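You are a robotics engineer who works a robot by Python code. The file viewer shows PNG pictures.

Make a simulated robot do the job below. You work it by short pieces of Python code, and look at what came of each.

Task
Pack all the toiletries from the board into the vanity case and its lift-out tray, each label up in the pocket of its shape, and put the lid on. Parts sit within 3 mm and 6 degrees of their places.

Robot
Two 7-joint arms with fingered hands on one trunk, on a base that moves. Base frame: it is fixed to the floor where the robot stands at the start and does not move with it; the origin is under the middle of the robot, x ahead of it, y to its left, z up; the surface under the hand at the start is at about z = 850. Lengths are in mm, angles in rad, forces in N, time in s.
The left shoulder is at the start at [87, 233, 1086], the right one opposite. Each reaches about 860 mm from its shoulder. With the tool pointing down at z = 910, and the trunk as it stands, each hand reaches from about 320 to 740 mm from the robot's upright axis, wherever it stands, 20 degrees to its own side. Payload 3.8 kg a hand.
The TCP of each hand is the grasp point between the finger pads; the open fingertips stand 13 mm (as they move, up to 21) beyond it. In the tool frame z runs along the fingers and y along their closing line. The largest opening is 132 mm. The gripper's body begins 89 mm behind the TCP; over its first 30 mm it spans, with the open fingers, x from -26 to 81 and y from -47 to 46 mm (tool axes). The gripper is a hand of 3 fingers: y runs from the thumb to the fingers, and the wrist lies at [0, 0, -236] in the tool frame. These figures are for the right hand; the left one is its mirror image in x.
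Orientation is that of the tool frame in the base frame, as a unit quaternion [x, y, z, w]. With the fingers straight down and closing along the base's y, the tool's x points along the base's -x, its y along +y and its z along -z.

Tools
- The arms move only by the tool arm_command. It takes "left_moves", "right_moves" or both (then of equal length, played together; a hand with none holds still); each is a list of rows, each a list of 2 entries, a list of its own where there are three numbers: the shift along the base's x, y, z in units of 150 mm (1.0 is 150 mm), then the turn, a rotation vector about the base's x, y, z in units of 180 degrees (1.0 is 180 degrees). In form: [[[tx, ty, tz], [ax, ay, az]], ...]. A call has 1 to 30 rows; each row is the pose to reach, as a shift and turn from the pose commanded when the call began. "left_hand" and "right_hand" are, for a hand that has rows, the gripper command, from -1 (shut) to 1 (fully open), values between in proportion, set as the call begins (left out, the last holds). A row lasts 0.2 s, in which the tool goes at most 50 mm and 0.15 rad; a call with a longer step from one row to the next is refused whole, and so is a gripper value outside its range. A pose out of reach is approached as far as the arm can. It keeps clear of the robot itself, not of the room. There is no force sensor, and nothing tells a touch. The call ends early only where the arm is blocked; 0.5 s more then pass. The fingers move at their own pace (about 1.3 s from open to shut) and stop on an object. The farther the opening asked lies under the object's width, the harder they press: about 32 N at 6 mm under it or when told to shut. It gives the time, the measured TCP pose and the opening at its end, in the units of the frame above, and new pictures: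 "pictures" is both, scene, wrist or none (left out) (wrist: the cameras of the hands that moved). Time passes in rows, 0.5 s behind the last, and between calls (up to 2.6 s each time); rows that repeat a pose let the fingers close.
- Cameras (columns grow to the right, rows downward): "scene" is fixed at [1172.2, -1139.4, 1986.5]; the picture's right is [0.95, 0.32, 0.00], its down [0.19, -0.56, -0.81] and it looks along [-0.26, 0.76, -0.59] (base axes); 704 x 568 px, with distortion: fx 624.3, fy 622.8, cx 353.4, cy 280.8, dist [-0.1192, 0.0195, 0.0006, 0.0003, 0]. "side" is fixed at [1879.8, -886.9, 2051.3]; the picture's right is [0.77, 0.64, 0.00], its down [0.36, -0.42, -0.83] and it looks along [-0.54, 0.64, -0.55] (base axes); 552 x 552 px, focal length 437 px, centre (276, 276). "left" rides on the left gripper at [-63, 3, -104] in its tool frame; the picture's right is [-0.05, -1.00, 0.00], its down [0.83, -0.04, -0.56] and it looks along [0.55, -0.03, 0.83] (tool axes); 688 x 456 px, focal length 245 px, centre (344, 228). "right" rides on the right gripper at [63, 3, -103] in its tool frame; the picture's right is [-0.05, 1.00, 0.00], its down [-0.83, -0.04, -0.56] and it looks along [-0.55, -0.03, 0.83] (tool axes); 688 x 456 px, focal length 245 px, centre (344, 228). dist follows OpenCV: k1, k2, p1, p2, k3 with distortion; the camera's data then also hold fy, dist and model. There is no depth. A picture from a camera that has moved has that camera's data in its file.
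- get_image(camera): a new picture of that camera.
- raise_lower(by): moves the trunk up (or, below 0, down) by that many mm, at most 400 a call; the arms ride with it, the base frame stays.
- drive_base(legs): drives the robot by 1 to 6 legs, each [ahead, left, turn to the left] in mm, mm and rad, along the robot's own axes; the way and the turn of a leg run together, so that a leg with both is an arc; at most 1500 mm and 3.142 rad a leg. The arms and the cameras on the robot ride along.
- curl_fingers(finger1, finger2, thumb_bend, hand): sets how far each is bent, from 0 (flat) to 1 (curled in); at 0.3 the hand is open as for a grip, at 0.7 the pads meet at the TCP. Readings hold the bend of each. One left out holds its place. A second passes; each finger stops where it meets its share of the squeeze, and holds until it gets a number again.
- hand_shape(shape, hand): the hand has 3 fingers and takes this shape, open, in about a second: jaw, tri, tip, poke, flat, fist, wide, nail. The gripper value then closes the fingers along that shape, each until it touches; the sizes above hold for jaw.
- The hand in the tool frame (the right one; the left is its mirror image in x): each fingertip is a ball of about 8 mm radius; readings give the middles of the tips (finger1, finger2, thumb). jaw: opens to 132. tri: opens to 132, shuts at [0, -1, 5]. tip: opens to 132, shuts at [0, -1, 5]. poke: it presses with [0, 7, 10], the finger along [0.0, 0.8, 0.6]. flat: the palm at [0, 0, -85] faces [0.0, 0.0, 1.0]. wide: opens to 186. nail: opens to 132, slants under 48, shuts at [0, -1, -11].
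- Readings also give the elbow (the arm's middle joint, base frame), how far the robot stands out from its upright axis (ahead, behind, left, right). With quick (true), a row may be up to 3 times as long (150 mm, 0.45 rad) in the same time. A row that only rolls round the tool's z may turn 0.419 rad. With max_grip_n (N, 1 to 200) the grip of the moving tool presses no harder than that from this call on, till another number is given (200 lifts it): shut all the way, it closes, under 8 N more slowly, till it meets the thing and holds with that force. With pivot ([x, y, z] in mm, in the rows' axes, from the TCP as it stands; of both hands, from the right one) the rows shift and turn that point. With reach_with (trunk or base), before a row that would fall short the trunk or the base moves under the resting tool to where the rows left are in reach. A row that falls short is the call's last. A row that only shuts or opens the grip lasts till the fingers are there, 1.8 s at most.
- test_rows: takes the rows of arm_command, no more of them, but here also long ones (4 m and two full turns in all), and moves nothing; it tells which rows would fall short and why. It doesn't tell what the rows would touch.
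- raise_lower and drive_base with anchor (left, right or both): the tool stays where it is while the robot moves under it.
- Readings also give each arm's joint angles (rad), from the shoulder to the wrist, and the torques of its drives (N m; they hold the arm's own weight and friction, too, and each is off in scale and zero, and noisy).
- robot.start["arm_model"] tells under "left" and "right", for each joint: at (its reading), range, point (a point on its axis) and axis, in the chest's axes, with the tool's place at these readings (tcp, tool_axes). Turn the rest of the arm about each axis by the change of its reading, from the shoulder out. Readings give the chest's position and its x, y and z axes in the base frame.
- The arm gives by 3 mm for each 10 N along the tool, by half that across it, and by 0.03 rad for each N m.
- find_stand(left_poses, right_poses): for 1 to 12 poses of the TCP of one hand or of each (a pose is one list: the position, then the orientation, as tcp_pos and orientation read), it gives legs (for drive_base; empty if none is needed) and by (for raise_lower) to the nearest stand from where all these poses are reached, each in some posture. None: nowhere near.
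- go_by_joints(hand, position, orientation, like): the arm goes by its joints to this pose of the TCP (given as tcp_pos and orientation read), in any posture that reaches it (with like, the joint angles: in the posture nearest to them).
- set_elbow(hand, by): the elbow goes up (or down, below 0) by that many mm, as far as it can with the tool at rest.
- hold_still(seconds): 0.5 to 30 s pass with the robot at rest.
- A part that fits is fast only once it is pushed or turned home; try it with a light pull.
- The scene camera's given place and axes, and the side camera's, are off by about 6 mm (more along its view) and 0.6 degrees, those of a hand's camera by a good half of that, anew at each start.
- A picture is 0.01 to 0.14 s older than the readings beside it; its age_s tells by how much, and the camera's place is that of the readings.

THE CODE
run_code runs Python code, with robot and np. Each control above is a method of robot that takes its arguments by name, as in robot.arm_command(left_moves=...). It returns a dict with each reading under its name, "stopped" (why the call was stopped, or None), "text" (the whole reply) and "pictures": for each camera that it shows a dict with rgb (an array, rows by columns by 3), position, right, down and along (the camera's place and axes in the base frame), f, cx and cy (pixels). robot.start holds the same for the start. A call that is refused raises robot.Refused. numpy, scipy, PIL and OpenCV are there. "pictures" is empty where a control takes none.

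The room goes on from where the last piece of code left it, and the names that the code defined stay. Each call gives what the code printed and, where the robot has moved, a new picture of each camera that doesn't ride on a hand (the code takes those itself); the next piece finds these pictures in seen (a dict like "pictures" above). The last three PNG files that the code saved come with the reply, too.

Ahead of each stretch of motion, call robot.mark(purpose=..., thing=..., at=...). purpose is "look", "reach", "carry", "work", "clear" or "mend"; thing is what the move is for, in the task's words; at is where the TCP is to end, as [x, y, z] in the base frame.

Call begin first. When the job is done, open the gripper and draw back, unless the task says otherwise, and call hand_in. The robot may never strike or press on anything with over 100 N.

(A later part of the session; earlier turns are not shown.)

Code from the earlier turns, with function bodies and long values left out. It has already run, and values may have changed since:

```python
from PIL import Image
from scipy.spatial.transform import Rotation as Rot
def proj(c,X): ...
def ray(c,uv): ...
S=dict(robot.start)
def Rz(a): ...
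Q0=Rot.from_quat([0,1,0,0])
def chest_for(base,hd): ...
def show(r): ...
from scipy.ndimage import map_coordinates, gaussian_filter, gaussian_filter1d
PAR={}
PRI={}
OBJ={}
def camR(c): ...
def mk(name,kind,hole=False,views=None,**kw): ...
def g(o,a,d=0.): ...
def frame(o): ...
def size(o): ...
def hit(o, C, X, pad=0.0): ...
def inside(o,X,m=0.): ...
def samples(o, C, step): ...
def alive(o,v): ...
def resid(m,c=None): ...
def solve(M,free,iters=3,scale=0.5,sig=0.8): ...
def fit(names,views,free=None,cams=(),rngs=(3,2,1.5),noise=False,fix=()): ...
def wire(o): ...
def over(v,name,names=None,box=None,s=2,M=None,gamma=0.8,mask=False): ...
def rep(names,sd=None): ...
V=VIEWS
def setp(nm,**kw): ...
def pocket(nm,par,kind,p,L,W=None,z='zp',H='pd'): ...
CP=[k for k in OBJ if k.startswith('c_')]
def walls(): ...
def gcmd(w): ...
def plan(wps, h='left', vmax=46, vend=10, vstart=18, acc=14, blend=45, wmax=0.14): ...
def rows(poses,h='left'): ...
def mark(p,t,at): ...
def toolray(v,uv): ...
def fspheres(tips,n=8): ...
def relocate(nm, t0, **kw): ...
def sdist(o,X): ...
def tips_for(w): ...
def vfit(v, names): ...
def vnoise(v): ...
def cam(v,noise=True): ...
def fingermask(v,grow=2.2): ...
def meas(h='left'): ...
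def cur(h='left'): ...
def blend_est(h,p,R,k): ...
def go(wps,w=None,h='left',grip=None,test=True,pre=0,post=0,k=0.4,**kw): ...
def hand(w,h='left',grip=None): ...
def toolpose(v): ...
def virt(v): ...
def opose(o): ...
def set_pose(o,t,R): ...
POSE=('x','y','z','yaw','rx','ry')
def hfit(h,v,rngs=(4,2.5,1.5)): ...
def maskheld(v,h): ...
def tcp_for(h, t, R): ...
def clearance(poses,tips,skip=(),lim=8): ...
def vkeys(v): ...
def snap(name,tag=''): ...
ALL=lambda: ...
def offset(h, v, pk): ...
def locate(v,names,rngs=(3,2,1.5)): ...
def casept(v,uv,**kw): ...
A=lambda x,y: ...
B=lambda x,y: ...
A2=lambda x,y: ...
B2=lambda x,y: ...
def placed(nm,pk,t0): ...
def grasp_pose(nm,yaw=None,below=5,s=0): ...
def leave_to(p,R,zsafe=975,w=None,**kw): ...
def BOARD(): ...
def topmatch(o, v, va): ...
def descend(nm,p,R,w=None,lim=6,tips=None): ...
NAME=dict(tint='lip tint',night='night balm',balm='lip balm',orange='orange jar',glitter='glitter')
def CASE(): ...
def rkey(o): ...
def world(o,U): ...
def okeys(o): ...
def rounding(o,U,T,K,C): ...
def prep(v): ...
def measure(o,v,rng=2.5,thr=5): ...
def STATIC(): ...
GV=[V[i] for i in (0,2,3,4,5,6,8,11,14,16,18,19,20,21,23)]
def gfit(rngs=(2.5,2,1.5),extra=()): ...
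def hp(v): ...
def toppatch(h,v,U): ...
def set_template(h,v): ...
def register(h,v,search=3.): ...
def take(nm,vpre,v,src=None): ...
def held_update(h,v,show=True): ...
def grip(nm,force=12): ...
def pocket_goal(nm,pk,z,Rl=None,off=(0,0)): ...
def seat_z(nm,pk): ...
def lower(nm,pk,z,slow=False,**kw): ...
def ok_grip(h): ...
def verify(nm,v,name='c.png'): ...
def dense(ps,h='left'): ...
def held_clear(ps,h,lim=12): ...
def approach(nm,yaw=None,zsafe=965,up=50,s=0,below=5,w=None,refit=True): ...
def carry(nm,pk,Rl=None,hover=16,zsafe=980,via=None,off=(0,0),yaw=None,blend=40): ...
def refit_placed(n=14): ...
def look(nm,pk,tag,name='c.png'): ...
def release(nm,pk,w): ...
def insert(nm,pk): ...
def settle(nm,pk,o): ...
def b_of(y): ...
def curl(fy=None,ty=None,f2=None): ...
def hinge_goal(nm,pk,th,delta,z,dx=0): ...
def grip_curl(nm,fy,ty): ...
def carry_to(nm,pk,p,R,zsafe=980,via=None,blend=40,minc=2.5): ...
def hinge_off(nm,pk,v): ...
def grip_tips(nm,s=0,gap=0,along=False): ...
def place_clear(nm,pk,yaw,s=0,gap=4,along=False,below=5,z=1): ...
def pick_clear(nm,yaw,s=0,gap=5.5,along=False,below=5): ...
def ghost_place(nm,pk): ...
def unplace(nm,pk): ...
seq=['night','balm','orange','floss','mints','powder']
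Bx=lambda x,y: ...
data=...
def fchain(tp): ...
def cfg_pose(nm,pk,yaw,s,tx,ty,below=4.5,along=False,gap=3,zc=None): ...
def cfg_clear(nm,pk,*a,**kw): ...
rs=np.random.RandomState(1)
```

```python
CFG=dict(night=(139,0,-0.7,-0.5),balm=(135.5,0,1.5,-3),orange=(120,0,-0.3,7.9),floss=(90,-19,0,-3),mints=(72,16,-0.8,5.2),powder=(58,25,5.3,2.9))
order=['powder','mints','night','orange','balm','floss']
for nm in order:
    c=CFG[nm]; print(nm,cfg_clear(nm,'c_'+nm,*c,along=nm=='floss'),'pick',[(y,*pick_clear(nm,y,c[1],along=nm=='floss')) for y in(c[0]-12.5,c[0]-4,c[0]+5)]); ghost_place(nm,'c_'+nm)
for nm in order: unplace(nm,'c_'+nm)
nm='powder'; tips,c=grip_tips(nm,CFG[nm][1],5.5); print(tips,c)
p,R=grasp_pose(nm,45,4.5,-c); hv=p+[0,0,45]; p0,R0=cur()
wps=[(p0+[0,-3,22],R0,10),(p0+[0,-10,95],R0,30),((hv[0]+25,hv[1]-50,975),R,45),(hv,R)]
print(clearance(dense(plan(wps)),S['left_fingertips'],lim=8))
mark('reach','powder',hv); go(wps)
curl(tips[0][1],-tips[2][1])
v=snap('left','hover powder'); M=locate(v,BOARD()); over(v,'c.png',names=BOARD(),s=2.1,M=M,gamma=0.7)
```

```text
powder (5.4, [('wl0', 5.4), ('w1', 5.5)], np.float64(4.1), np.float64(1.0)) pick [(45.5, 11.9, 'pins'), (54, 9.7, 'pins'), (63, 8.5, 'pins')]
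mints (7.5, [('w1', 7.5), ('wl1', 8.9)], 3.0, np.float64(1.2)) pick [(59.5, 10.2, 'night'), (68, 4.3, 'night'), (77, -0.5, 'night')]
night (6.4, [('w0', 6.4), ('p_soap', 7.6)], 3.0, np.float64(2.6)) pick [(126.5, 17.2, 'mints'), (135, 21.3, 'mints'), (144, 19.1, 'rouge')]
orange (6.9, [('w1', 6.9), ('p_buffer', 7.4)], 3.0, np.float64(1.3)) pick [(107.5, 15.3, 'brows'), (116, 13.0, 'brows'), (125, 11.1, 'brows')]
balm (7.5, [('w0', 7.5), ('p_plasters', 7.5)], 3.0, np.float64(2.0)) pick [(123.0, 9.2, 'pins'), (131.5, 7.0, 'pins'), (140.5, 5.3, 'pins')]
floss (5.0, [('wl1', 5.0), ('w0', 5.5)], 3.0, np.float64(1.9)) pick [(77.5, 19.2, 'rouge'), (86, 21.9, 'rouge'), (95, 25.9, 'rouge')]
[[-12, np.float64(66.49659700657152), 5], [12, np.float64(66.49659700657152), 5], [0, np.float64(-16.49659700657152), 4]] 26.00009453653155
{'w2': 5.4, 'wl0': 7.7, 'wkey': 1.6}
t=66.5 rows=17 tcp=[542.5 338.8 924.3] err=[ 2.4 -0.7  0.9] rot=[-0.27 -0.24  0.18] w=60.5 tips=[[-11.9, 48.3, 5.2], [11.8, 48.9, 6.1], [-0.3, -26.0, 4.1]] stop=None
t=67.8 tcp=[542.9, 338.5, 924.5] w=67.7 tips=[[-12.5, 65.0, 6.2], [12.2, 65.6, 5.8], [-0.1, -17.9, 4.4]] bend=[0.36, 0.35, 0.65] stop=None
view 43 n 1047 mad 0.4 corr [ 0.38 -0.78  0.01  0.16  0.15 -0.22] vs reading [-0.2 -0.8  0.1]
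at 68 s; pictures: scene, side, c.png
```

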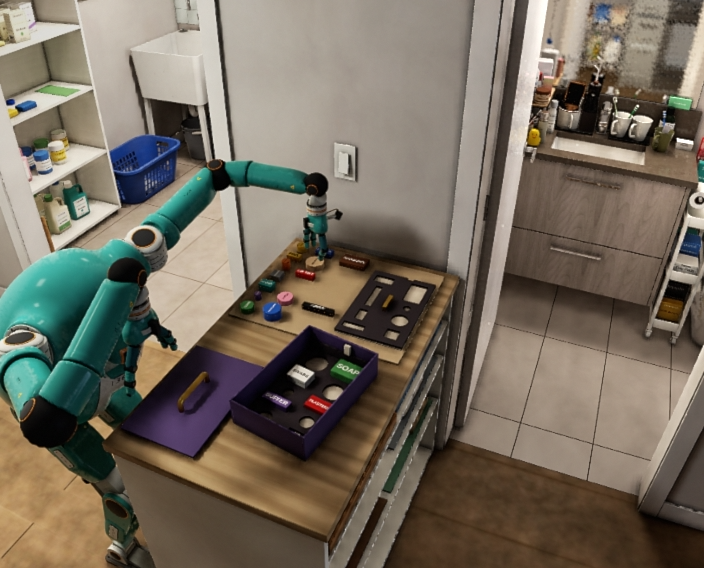

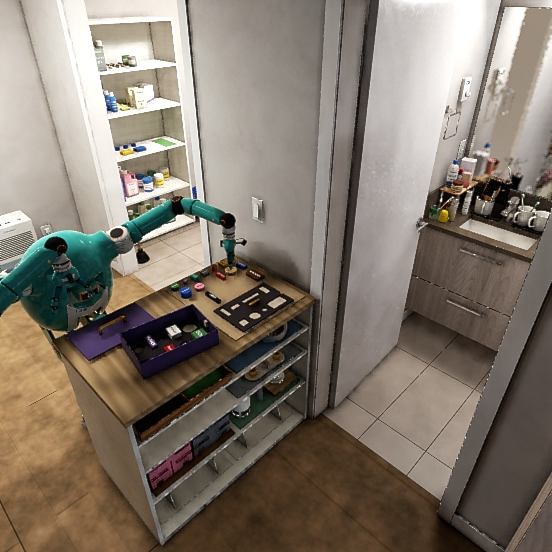

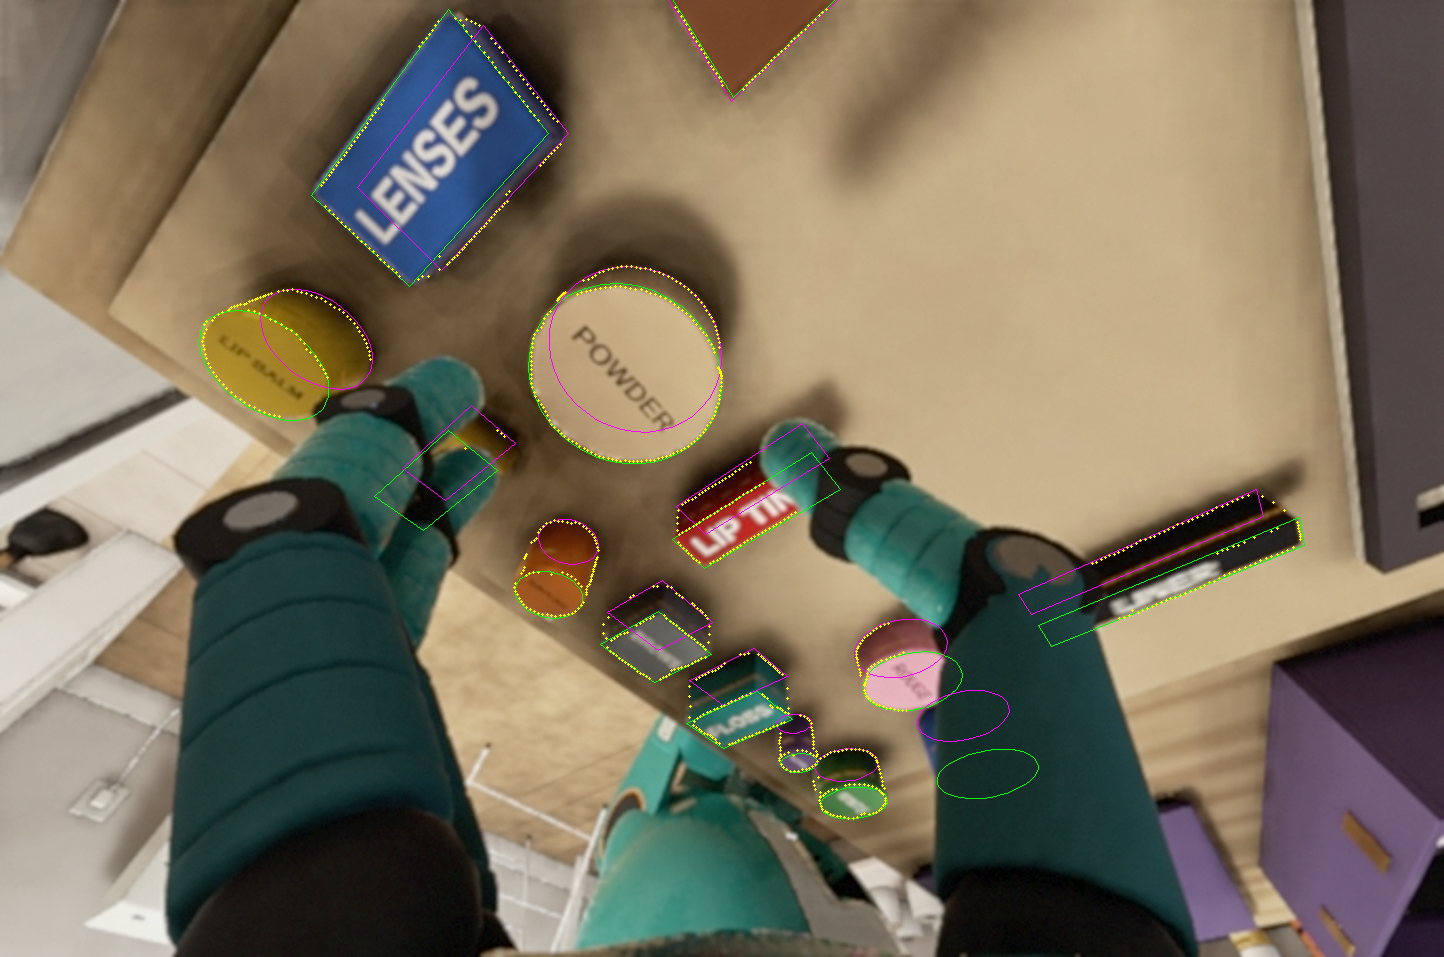

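```python
GV+= [V[i] for i in(24,28,35,37,41,43)]
M,sd=gfit((2.5,1.5)); rep(BOARD()+['case']+CP); refit_placed(12); locate(V[43],BOARD())
tp_=S['left_fingertips']; o=OBJ['powder']; r=g(o,'L')/2; ft=np.sqrt((r+8)**2-144); c=((tp_[0][1]+tp_[1][1])/2-ft+tp_[2][1]+r+8)/2; print(c)
p,R=grasp_pose('powder',45,5,-c); descend('powder',p,R)
h=grip_curl('powder',c+ft-10,max(6,r+8-c-10))
```

```text
{'left.c0': -1.54, 'left.c1': -2.24, 'left.c2': 2.64, 'left.c3': -0.33, 'left.c4': 0.11, 'left.c5': 0.03, 'zb': 856.42, 'zt': 849.79, 'r.box': 1.77, 'r.cyl': 1.54}
lenses    x=526.6 y=429.1 z=856.4 yaw=-3.9 L=57.0 W=28.0 H=20.2
powder    x=521.3 y=358.3 z=856.4 L=58.0 H=21.9 W=58.0
tint      x=516.8 y=292.5 z=856.4 yaw=-3.9 L=61.5 W=19.1 H=21.1
rouge     x=507.3 y=162.4 z=856.4 L=46.3 H=19.4 W=46.3
night     x=502.2 y=85.3 z=856.4 L=51.1 H=32.4 W=51.1
balm      x=446.4 y=432.8 z=856.4 L=33.6 H=23.3 W=33.6
pins      x=441.5 y=376.6 z=856.4 yaw=-3.9 L=42.8 W=20.5 H=18.0
orange    x=438.8 y=321.0 z=856.4 L=25.9 H=30.0 W=25.9
brows     x=434.0 y=261.2 z=856.4 yaw=-3.9 L=34.9 W=35.8 H=18.5
floss     x=430.2 y=199.7 z=856.4 yaw=-3.9 L=42.9 W=29.5 H=24.2
glitter   x=426.1 y=145.2 z=856.4 L=19.9 H=22.5 W=19.9
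mints     x=421.9 y=85.3 z=856.4 L=39.6 H=22.3 W=39.6
liner     x=617.0 y=148.1 z=856.4 yaw=-3.9 L=97.4 W=17.2 H=18.6
shadows   x=635.6 y=410.7 z=856.4 yaw=-3.9 L=84.6 W=48.9 H=17.6
case      x=717.4 y=-171.5 z=849.8 yaw=-12.6 L=209.6 W=320.0 H=78.5
c_powder  x=-46.8 y=106.2 z=5.1 L=60.0 H=8.4 W=60.0
c_swabs   x=-46.8 y=36.9 z=5.1 L=58.5 H=8.4 W=44.3
c_orange  x=-46.8 y=-17.7 z=5.1 L=28.9 H=8.4 W=28.9
c_buffer  x=-46.8 y=-62.6 z=5.1 L=76.3 H=8.4 W=26.3
c_mints   x=-46.8 y=-114.8 z=5.1 L=42.9 H=8.4 W=42.9
c_soap    x=47.1 y=112.0 z=5.1 L=76.4 H=8.4 W=52.4
c_night   x=47.1 y=43.1 z=5.1 L=54.1 H=8.4 W=54.1
c_plasters x=47.1 y=-18.9 z=5.1 L=68.4 H=8.4 W=38.3
c_balm    x=47.1 y=-71.9 z=5.1 L=36.1 H=8.4 W=36.1
c_floss   x=47.1 y=-122.0 z=5.1 L=46.4 H=8.4 W=32.5
view 43 n 1041 mad 0.34 corr [ 0.24 -0.16 -0.12  0.04  0.1  -0.17] vs reading [-0.4 -0.1  0. ]
24.69970695691633
clear {'powder': 4.6}
t=68.9 rows=4 tcp=[539.  342.8 876.6] err=[ 0.3  2.  -1.3] rot=[-0.27 -0.24  0.28] w=70.5 tips=[[-11.5, 66.6, 4.7], [12.0, 66.8, 6.7], [-0.8, -16.9, 3.4]] stop=None
view 44 n 821 mad 0.37 corr [-0.08 -0.15 -0.69 -0.03  0.06 -0.02] vs reading [-0.6  0.2 -0.2]
pre-check shift [0.2 0.2] edges 186 match 1.0
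t=70.2 tcp=[538.3, 343.0, 878.0] w=53.5 tips=[[-11.6, 60.5, 4.8], [11.5, 61.5, 6.0], [0.2, -7.4, 4.4]] bend=[0.39, 0.38, 0.7] stop=None
moved by closing [-0.12  3.74  0.12] ncc 0.98 in hand [ -1.13  26.74 -19.88   0.12   0.28  -0.06]
at 70 s; pictures: scene, side, a.png, b.png
```

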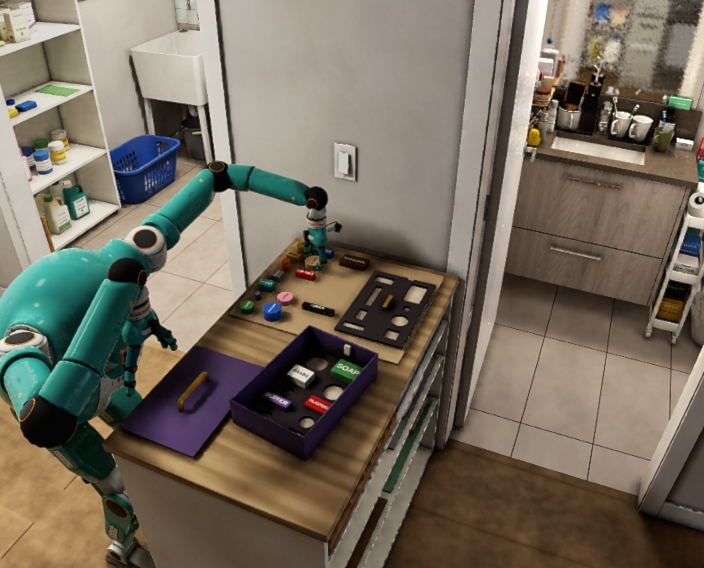

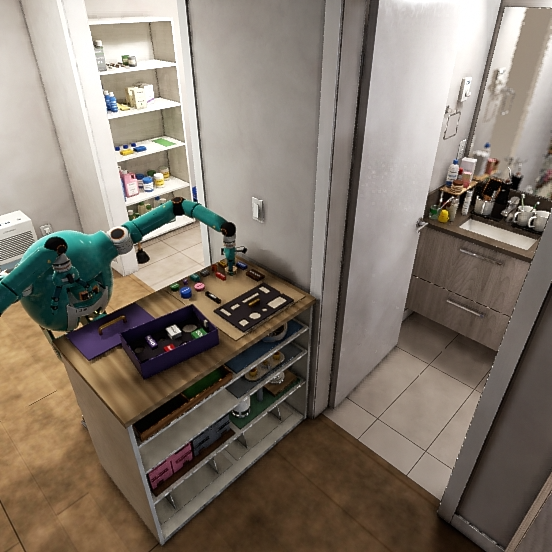

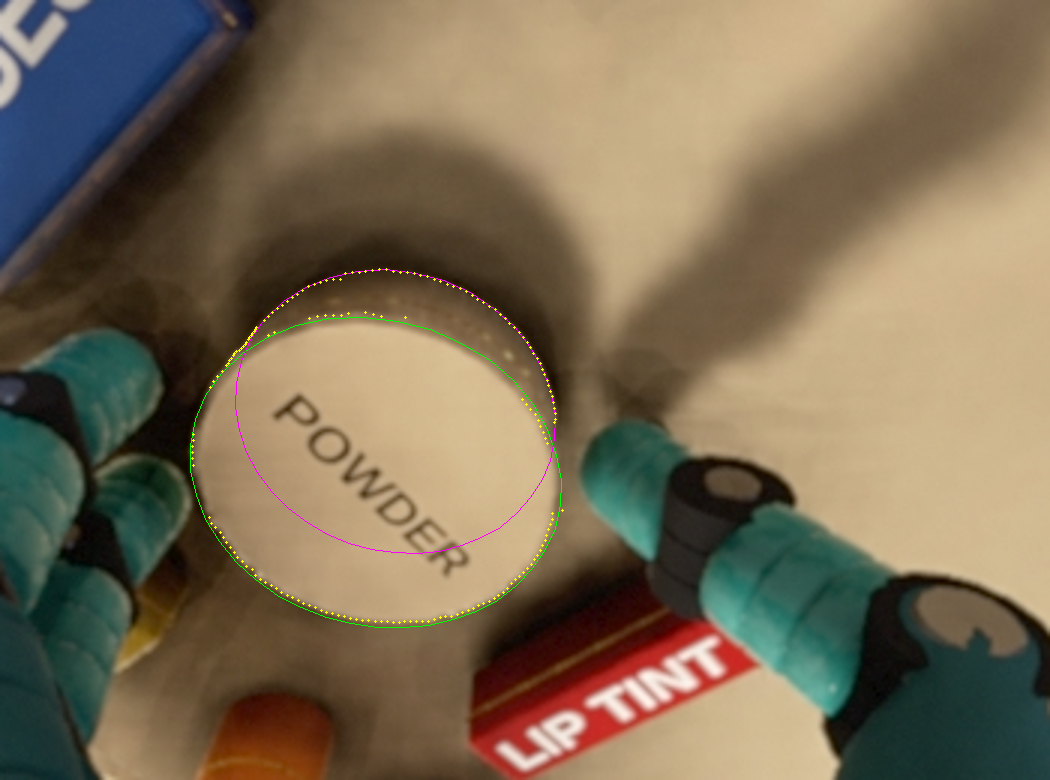

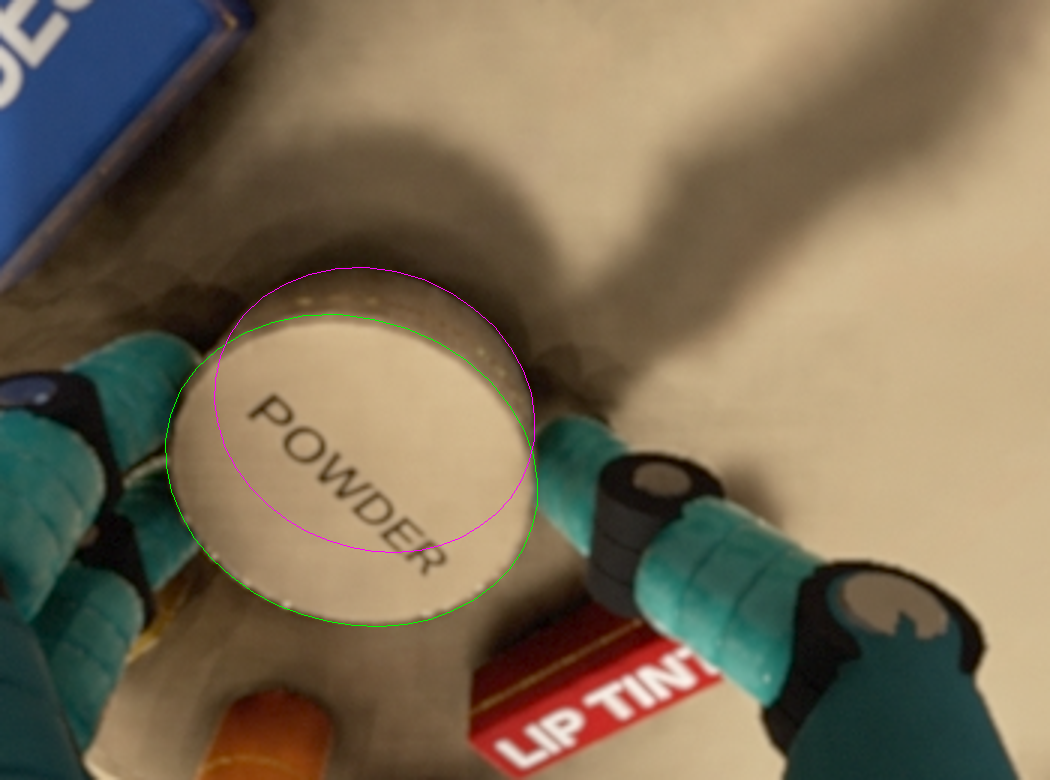

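```python
def tilt_goal(nm,pk,z=None,off=(0,0),cfg=None):
    yaw,s,tx,ty=cfg or CFG[nm]; h=OBJ['h_'+nm]; tp,Rp=opose(OBJ[pk]); T=Rot.from_rotvec(np.radians([tx,ty,0]))
    Rg=Rp*T*(Rz(yaw+g(h,'yaw')) if h['kind']=='cyl' else Rz(yaw+ITEMYAW.get(nm,0)))
    drop=g(h,'L')/2*np.sin(np.radians(np.hypot(tx,ty))); seat=z is None
    if seat: z=1+drop
    # the part that crosses the rim is what must be centred
    lean=T.apply([0,0,1.])[:2]*(max(0,g(OBJ[pk],'H')-z)/2 if seat else 0)
    p,R=tcp_for(h,tp+Rp.apply([off[0]-lean[0],off[1]-lean[1],z]),Rg)
    if seat:
        lo=(R.apply(np.array(S['left_fingertips']))+p)[:,2].min()-8-(tp[2]+g(OBJ[pk],'H'))
        if lo<0.6: p=p+[0,0,0.6-lo]; z+=0.6-lo
    return p,R,z,drop
ITEMYAW={'floss':-90}
def opened(gap):
    return [[t[0],t[1]+(gap+1.5)*(1 if abs(t[0])>5 else -1),t[2]] for t in S['left_fingertips']]
p,R,z,drop=tilt_goal('powder','c_powder'); print(z,drop,clearance([(p,R)],S['left_fingertips'],lim=12),clearance([(p,R)],opened(3),lim=12))
p,R,_,_=tilt_goal('powder','c_powder',z=26,off=(1.5,-1.5))
o=carry_to('powder','c_powder',p,R,zsafe=980)
```

```text
4.473897787228925 3.0533059920796126 {'w1': 7.9, 'w2': 12.0, 'wl0': 5.8, 'p_soap': 4.4} {'w1': 5.7, 'w2': 10.6, 'wl0': 4.2, 'p_soap': 4.2}
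clear {'w1': 9.5} held {}
t=73.9 rows=17 tcp=[715.3 -80.6 899.9] err=[-1.  -1.4  1.6] rot=[ 0.13  0.   -0.1 ] w=53.0 tips=[[-11.1, 61.0, 4.8], [12.2, 63.5, 4.6], [0.9, -6.0, 3.6]] stop=None
slip [-0.08  1.62 -0.71] ncc 0.927 edge mad 1.06 186
view 46 n 634 mad 0.31 corr [ 0.73 -1.86  0.67  0.07  0.21  0.09] vs reading [ 0.2 -0.8  0.1]
view 46 n 635 mad 0.19 corr [ 0.79 -1.93  0.65  0.09  0.2   0.05] vs reading [ 0.3 -0.8  0.1]
offset [-0.21 -3.   27.93] [ 6.6   0.13 57.25]
at 74 s; pictures: scene, side, c.png
```

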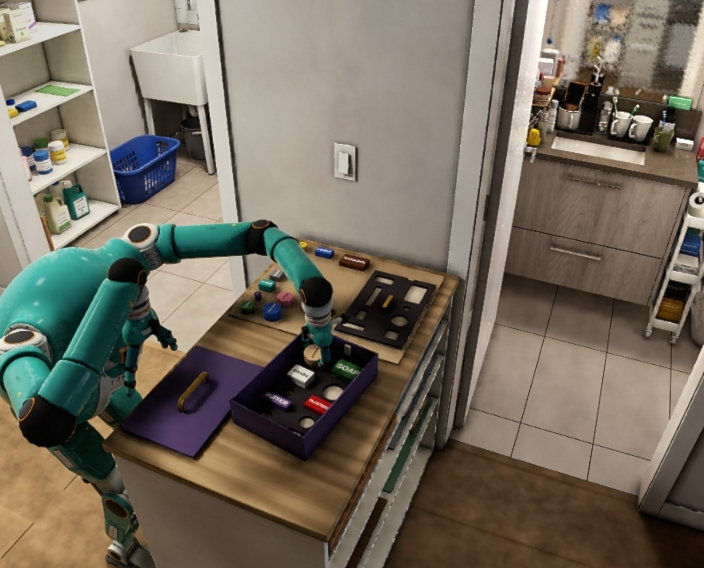

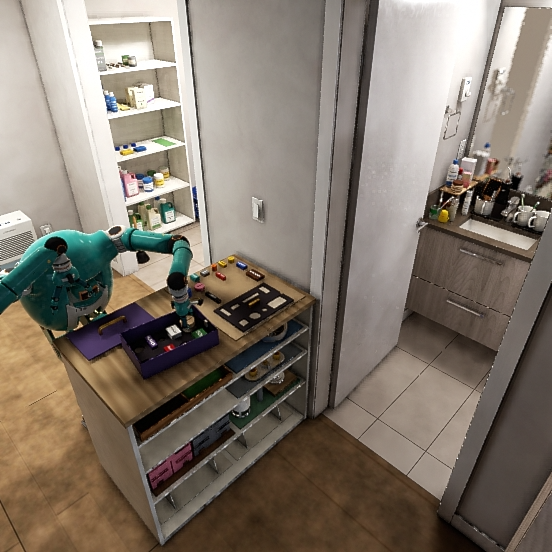

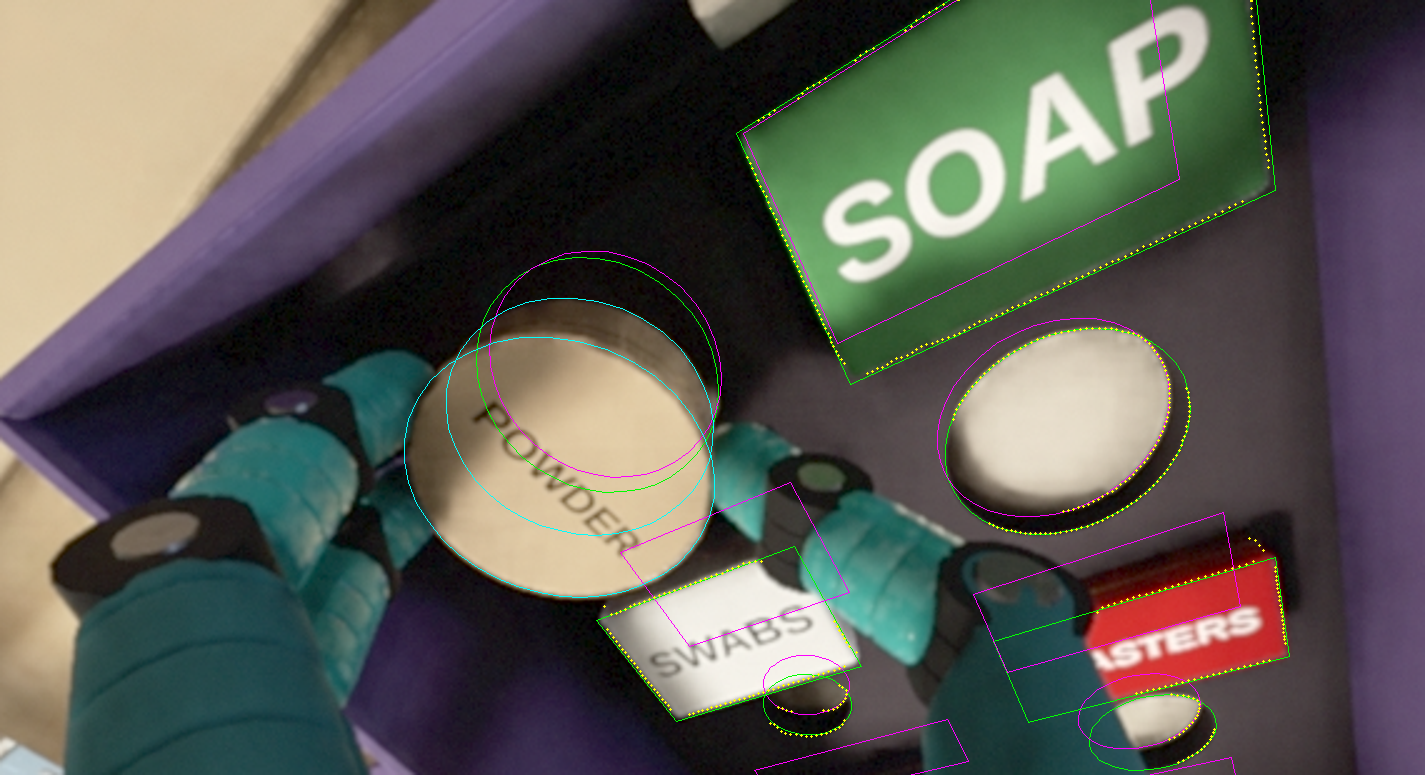

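```python
def hfit6(h,v,keep=False,sig=(1.5,1.5,1.5,2,3,3)):
    x0=np.array([g(h,a) for a in POSE])
    for a,val,s in zip(POSE,x0,sig): PRI[h['k'][a]]=(val,s)
    M,sd=fit([h['name']],[virt(v)],free=[h['k'][a] for a in POSE if not(a=='yaw' and h['kind']=='cyl')],rngs=(4,2.5,1.5))
    x=np.array([g(h,a) for a in POSE]); im=over(virt(v),None,names=[h['name']],box=(200,110,400,300),s=3.7,M=M,gamma=0.6)
    if not keep: setp(h['name'],**dict(zip(POSE,x0)))
    return x,im
I=Image.new('RGB',(1480,703))
x,im=hfit6(h,V[45]); print('grip',x.round(2)); I.paste(im,(0,0))
x,im=hfit6(h,V[46]); print('now ',x.round(2),'model',np.round([g(h,a) for a in POSE],2)); I.paste(im,(740,0)); I.save('a.png')
```

```text
grip [ -1.43  27.39 -20.13  -0.59   1.15  -1.  ]
now  [ -1.43  28.19 -19.33  -0.59   1.18   1.82] model [ -1.2   28.36 -19.88  -0.59   0.28  -0.06]
at 74 s; pictures: a.png
```

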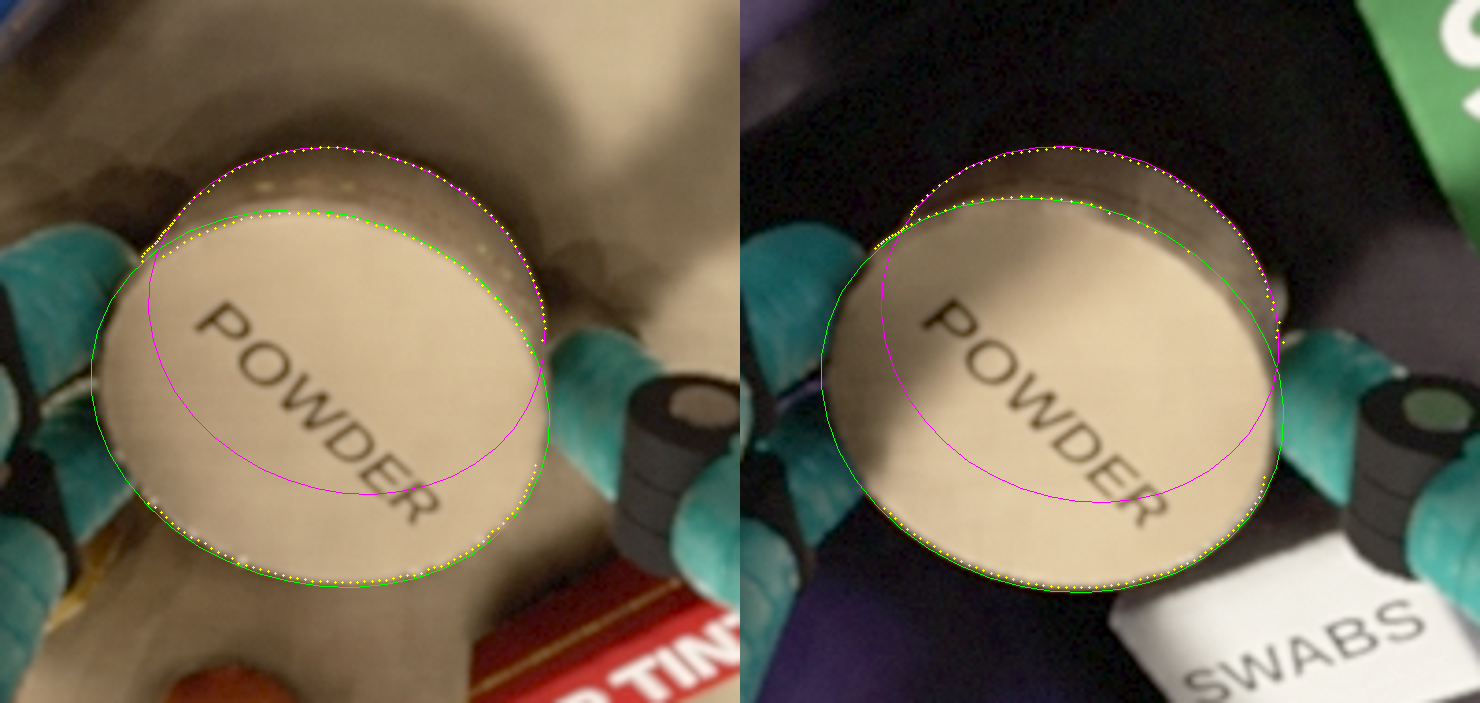

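```python
setp('h_powder',x=-1.25,y=28.1,z=-19.5,rx=0.3,ry=0.8); set_template(h,V[46])
def settle_tilt(nm,pk,first=True):
    h=OBJ['h_'+nm]; ps,Rs,zs,drop=tilt_goal(nm,pk); zl=g(OBJ[pk],'H')+drop+3
    if first:
        p=ps+[0,0,zl-zs]; print('clear',clearance(dense(plan([(p,Rs)])),S['left_fingertips'],lim=6))
        mark('carry',NAME.get(nm,nm),p); go([(p,Rs)],vmax=7,vend=4,vstart=7)
        o=look(nm,pk,'low','a.png'); assert ok_grip(h) and np.abs(o[0][:2]).max()<2.2
    ps,Rs,zs,drop=tilt_goal(nm,pk); p1=ps+[0,0,zl-1.5-zs]
    print('seat z',round(zs,1),'clear',clearance([(ps,Rs)],S['left_fingertips'],lim=6))
    mark('carry',NAME.get(nm,nm),ps); go(([(p1,Rs,1)] if cur()[0][2]>p1[2]+0.5 else [])+[(ps,Rs)],vmax=5,vend=4,vstart=6)
    o=look(nm,pk,'in','b.png'); print('low edge over floor',round(o[0][2]-drop,1),'high edge',round(o[0][2]+drop,1)); return o,zs
o,zs=settle_tilt('powder','c_powder')
```

```text
clear {}
t=74.9 rows=3 tcp=[715.4 -78.7 886.3] err=[-0.6 -0.5  0. ] rot=[-0.34  0.04  0.1 ] w=53.0 tips=[[-11.1, 61.0, 4.8], [12.2, 63.5, 4.6], [0.9, -6.0, 3.6]] stop=None
slip [-0.01  0.01  0.  ] ncc 0.978 edge mad 0.57 159
view 47 n 631 mad 0.22 corr [ 0.05 -0.16  0.19  0.08  0.23 -0.04] vs reading [ 0.   0.7 -0.8]
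offset [-0.76  0.1  13.61] [ 6.14  0.34 57.4 ]
seat z 4.1 clear {'p_soap': 4.9}
t=76.0 rows=3 tcp=[717.3 -77.6 879.3] err=[1.3 0.6 3.4] rot=[ 0.09 -0.4   0.07] w=53.2 tips=[[-11.7, 59.7, 6.2], [11.7, 62.1, 5.4], [0.3, -6.8, 3.3]] stop=None
slip [-0.31 -0.62 -0.41] ncc 0.946 edge mad 0.87 129
view 48 n 573 mad 0.22 corr [ 1.35 -0.55  1.36  0.18  0.18  0.09] vs reading [-1.1  0.2 -0.1]
offset [0.35 0.46 7.25] [ 6.54 -0.26 57.02]
low edge over floor 4.2 high edge 10.3
at 76 s; pictures: scene, side, a.png, b.png
```

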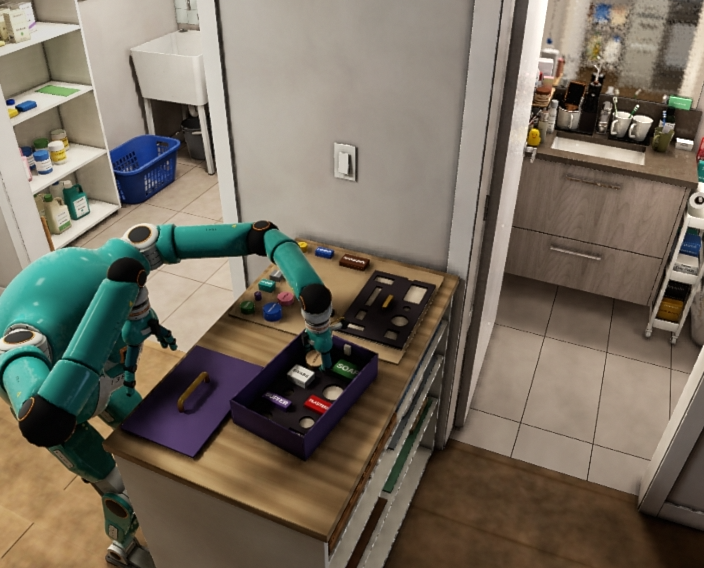

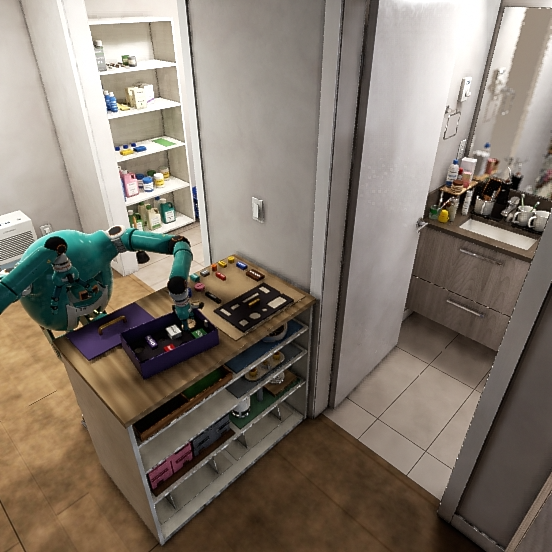

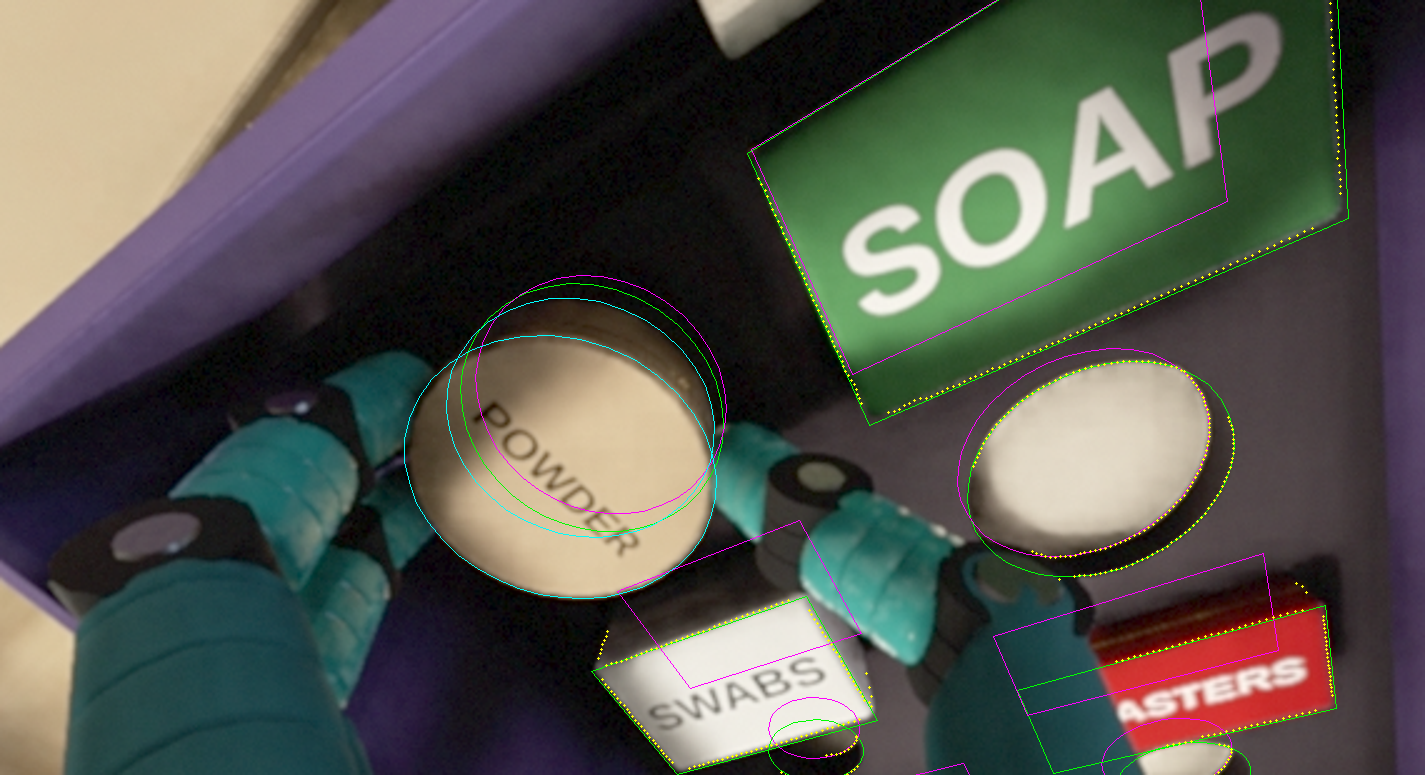

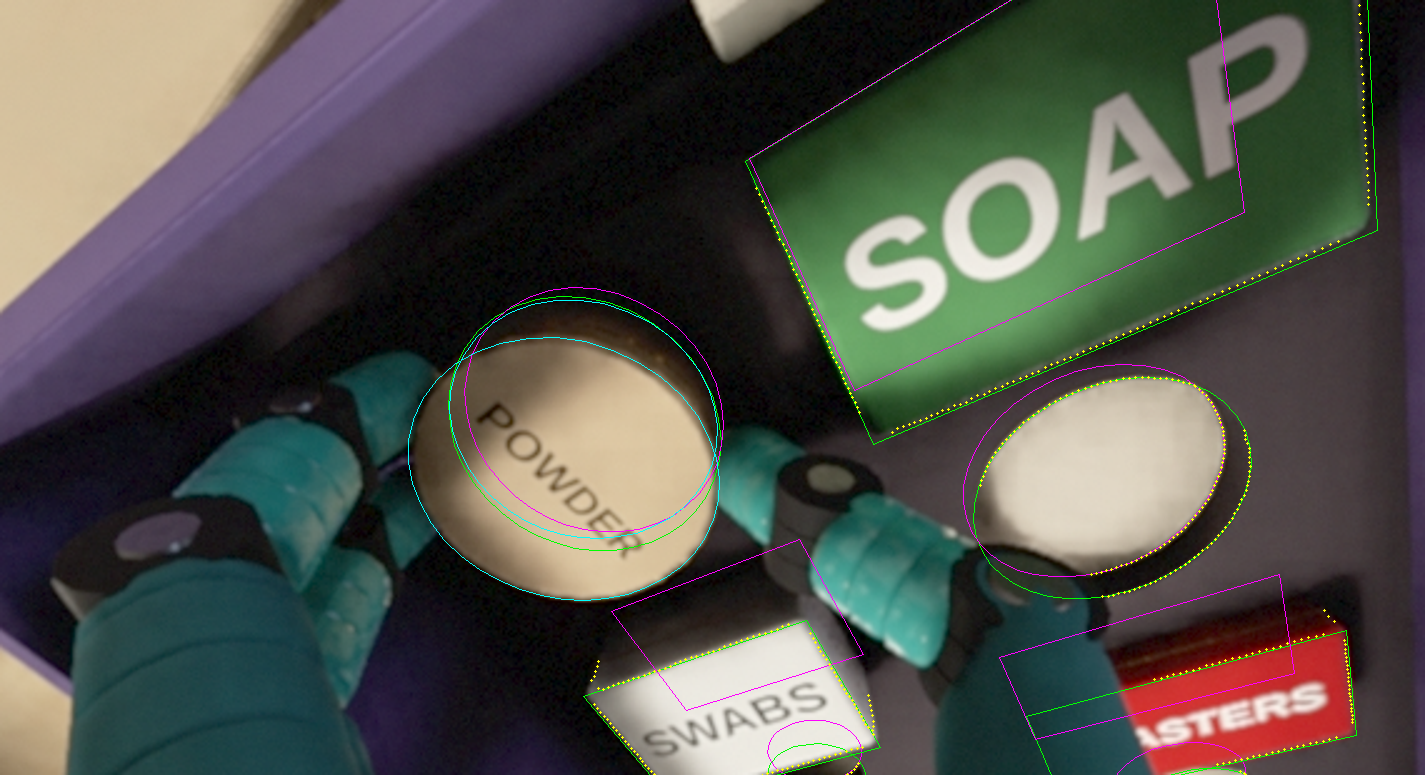

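```python
def release_curl(nm,pk,gf=3,gt=3.5):
    t=S['left_fingertips']; mark('clear',NAME.get(nm,nm),cur()[0]); curl(t[0][1]+1.2+gf,-t[2][1]+2.2+gt,f2=t[1][1]+1.2+gf); return release(nm,pk,None)
release_curl('powder','c_powder',2.5,3)
```

```text
t=77.3 tcp=[718.9, -78.4, 878.4] w=59.2 tips=[[-12.2, 63.5, 5.2], [12.3, 66.1, 5.5], [-0.5, -8.7, 3.2]] bend=[0.36, 0.35, 0.68] stop=None
view 49 n 575 mad 0.19 corr [ 0.02 -0.41  0.06  0.1   0.22  0.12] vs reading [-0.8 -0.7  1.1]
seated? powder top off [-1.9 -2.9 -1.1] yaw/tilt [ 0.   2.2 -3.3] edges 114
at 77 s; pictures: scene, side, c.png
```

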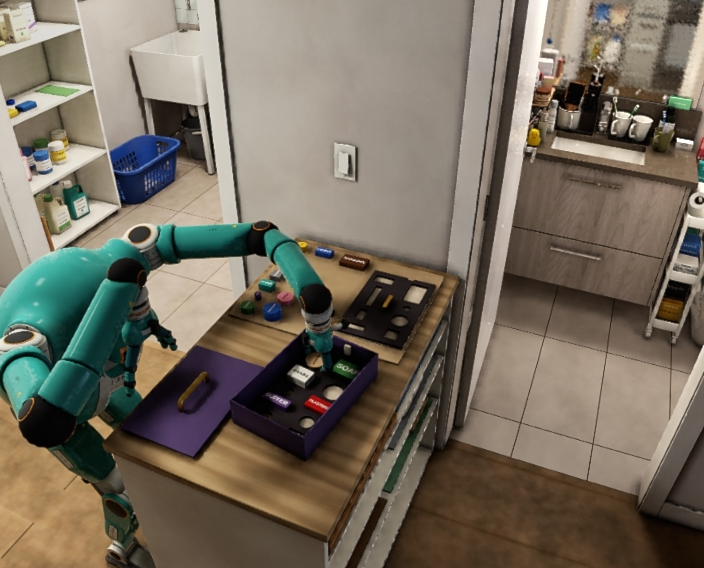

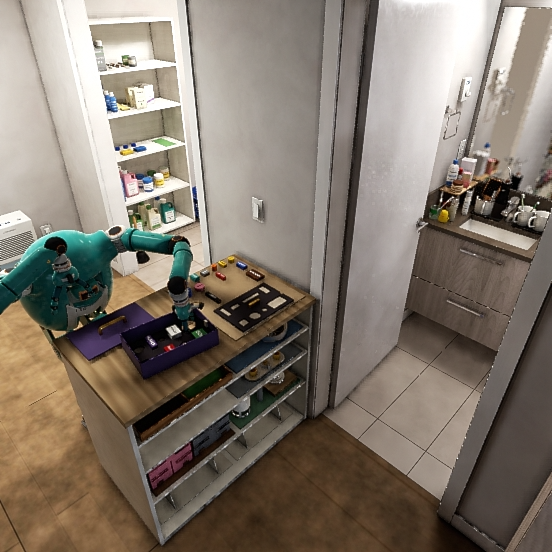

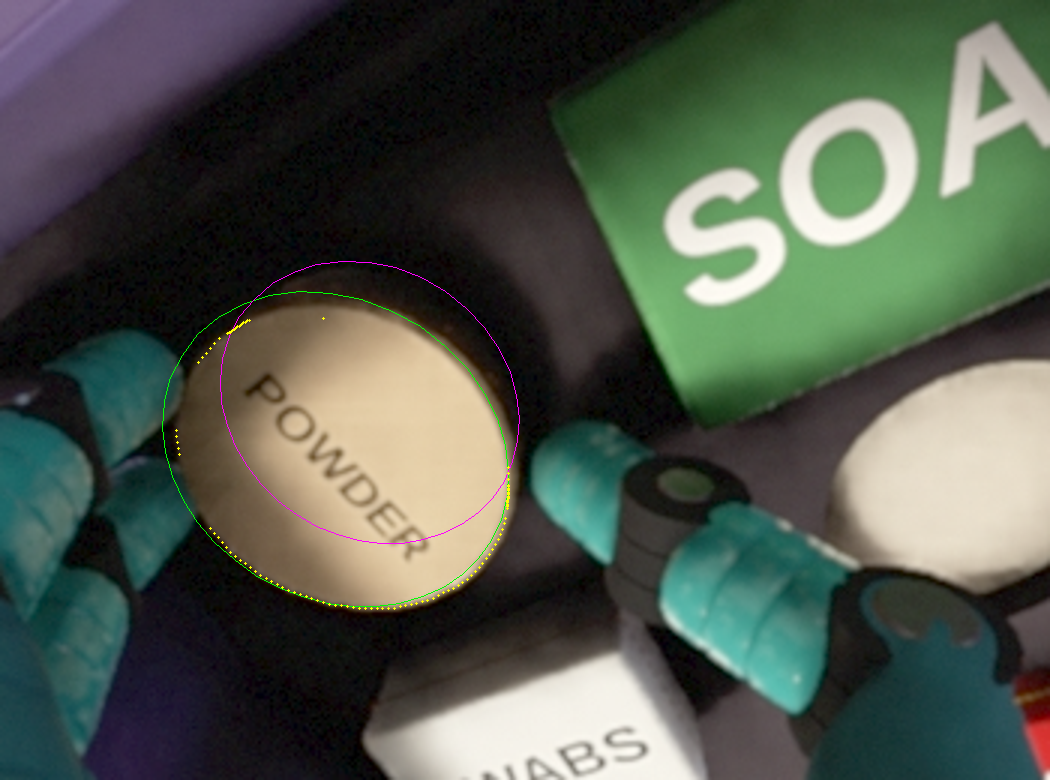

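```python
from scipy.optimize import minimize
def label_pose(nm,views,yaw0=None):
    # pose of a placed thing (pocket's parent frame) from its lettering in several views
    h=OBJ['h_'+nm]; n=OBJ['p_'+nm]; kw={a:n['k'][a] for a in('L','W','H') if a in n['k'] and not(a=='W' and n['kind']=='cyl')}
    pk=OBJ[('c_' if 'c_'+nm in OBJ else 't_')+nm]
    t=mk('q_'+nm,n['kind'],x=g(pk,'x'),y=g(pk,'y'),z=g(n,'z'),yaw=g(n,'yaw'),rx=0,ry=0,**kw); t['parent']=n['parent']; del OBJ['q_'+nm]
    x0=np.array([g(t,a) for a in POSE]); 
    if yaw0 is not None: x0[3]=yaw0
    T=h['TT']-h['TT'].mean(); T/=np.linalg.norm(T); cs=[cam(v) for v in views]
    def f(d):
        for a,val in zip(POSE,x0+d): PAR[t['k'][a]]=val
        X=world(t,h['TU']); s=0
        for v,c in zip(views,cs):
            uv=proj(c,X)-0.5; p=map_coordinates(hp(v),[uv[:,1],uv[:,0]],order=1,mode='nearest'); p=p-p.mean(); s-=p@T/(np.linalg.norm(p)+1e-9)
        return s/len(views)
    st=min(([a,b,0,c,0,0] for a in range(-3,4) for b in range(-3,4) for c in(-6,-3,0,3,6)),key=f)
    r3=minimize(lambda e:f([e[0],e[1],0,e[2],0,0]),[st[0],st[1],st[3]],method='Nelder-Mead',options=dict(initial_simplex=np.array([st[0],st[1],st[3]])+np.vstack([np.zeros(3),0.5*np.eye(3)])))
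    s6=np.array([r3.x[0],r3.x[1],0,r3.x[2],0,0]); r=minimize(lambda d:f(d)+2e-4*(d[4]**2+d[5]**2),s6,method='Nelder-Mead',options=dict(maxfev=900,initial_simplex=s6+np.vstack([np.zeros(6),np.eye(6)])))
    print(nm,'seated fit',r3.x.round(1),'ncc',round(-r3.fun,3),'| free',r.x.round(1),'ncc',round(-f(r.x),3)); return r3.x,r.x
label_pose('powder',[V[49]],yaw0=57)
label_pose('soap',[V[42],V[46],V[47]])
```

```text
powder seated fit [ 0.6 -1.4  1.1] ncc 0.934 | free [-0.4 -2.1 -0.4  1.7 -1.5  1.9] ncc 0.942
soap seated fit [-0.4 -0.4  0.3] ncc 0.941 | free [-0.3 -0.1  0.   0.3  0.5 -0. ] ncc 0.942
at 77 s; pictures: none, as the robot has not moved
```

```python
def approach_curl(nm,yaw,s,along=False,zsafe=965,up=45,below=4.5):
    tips,c=grip_tips(nm,s,5.5,along); p,R=grasp_pose(nm,yaw,below,-c); hv=p+[0,0,up]
    mark('reach',NAME.get(nm,nm),hv); leave_to(hv,R,zsafe=zsafe)
    curl(tips[0][1],-tips[2][1])
    v=snap('left','hover '+nm); locate(v,BOARD()); GV.append(v); o=OBJ[nm]
    ks=[k for a,k in o['k'].items() if k not in('zb','byaw')]; M,sd=fit([nm],GV,free=ks,rngs=(3,2,1.5)); rep([nm]); M=locate(v,BOARD())
    over(v,'c.png',names=BOARD(),s=2.1,M=M,gamma=0.7)
def pick_curl(nm,yaw,along=False,below=4.3):
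    tp_=S['left_fingertips']; t0,c0=grip_tips(nm,0,0,along); ft=t0[0][1]-c0; th=c0-t0[2][1]
    c=((tp_[0][1]+tp_[1][1])/2-ft+tp_[2][1]+th)/2; p,R=grasp_pose(nm,yaw,below,-c); descend(nm,p,R)
    return grip_curl(nm,c+ft-9,th-c-9)
approach_curl('mints',59,15)
h=pick_curl('mints',59)
p,R,z,drop=tilt_goal('mints','c_mints'); print(z,drop,clearance([(p,R)],S['left_fingertips'],lim=12),clearance([(p,R)],opened(3),lim=12))
```

```text
clear {}
t=80.3 rows=13 tcp=[432.7  79.3 919.6] err=[-3.3  2.4 -4.2] rot=[-0.16  0.04 -0.08] w=63.7 tips=[[-12.2, 63.5, 5.2], [12.3, 66.1, 5.5], [-0.1, -14.0, 3.5]] stop=None
t=81.6 tcp=[433.0, 79.1, 920.0] w=53.5 tips=[[-11.5, 47.5, 4.8], [12.5, 49.7, 5.2], [-0.3, -18.4, 4.4]] bend=[0.46, 0.44, 0.64] stop=None
view 50 n 425 mad 0.49 corr [ 0.46 -0.41 -0.1   0.02 -0.16 -0.09] vs reading [ 0.1 -1.  -0.7]
mints     x=421.8 y=85.3 z=856.4 L=39.8 H=22.2 W=39.8
view 50 n 425 mad 0.4 corr [ 0.44 -0.37 -0.03  0.   -0.15 -0.1 ] vs reading [ 0.  -1.  -0.7]
clear {'mints': 5.2}
t=82.6 rows=3 tcp=[435.9  79.4 880.6] err=[0.  2.6 1.7] rot=[ 0.34  0.33 -0.08] w=53.0 tips=[[-11.5, 47.5, 4.8], [12.8, 47.4, 6.0], [-0.3, -18.4, 4.4]] stop=None
view 51 n 326 mad 0.4 corr [ 0.14 -0.01  0.75  0.11  0.06 -0.06] vs reading [ 0.9 -1.7  0.1]
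pre-check shift [-0.  -0.1] edges 135 match 1.02
t=83.6 tcp=[437.7, 78.6, 882.0] w=35.9 tips=[[-11.9, 37.8, 5.7], [12.3, 40.1, 6.3], [0.1, -12.4, 3.7]] bend=[0.52, 0.51, 0.69] stop=None
moved by closing [ 0.57 -1.52  1.8 ] ncc 0.995 in hand [ -0.88  15.04 -24.36   1.8   -0.4    0.11]
2.8262771513826737 1.8262771513826739 {'w1': 6.8, 'wl1': 10.8, 'p_buffer': 11.0} {'w1': 6.1, 'w3': 11.8, 'wl1': 9.9, 'p_buffer': 9.9}
at 84 s; pictures: scene, side, c.png, a.png, b.png
```

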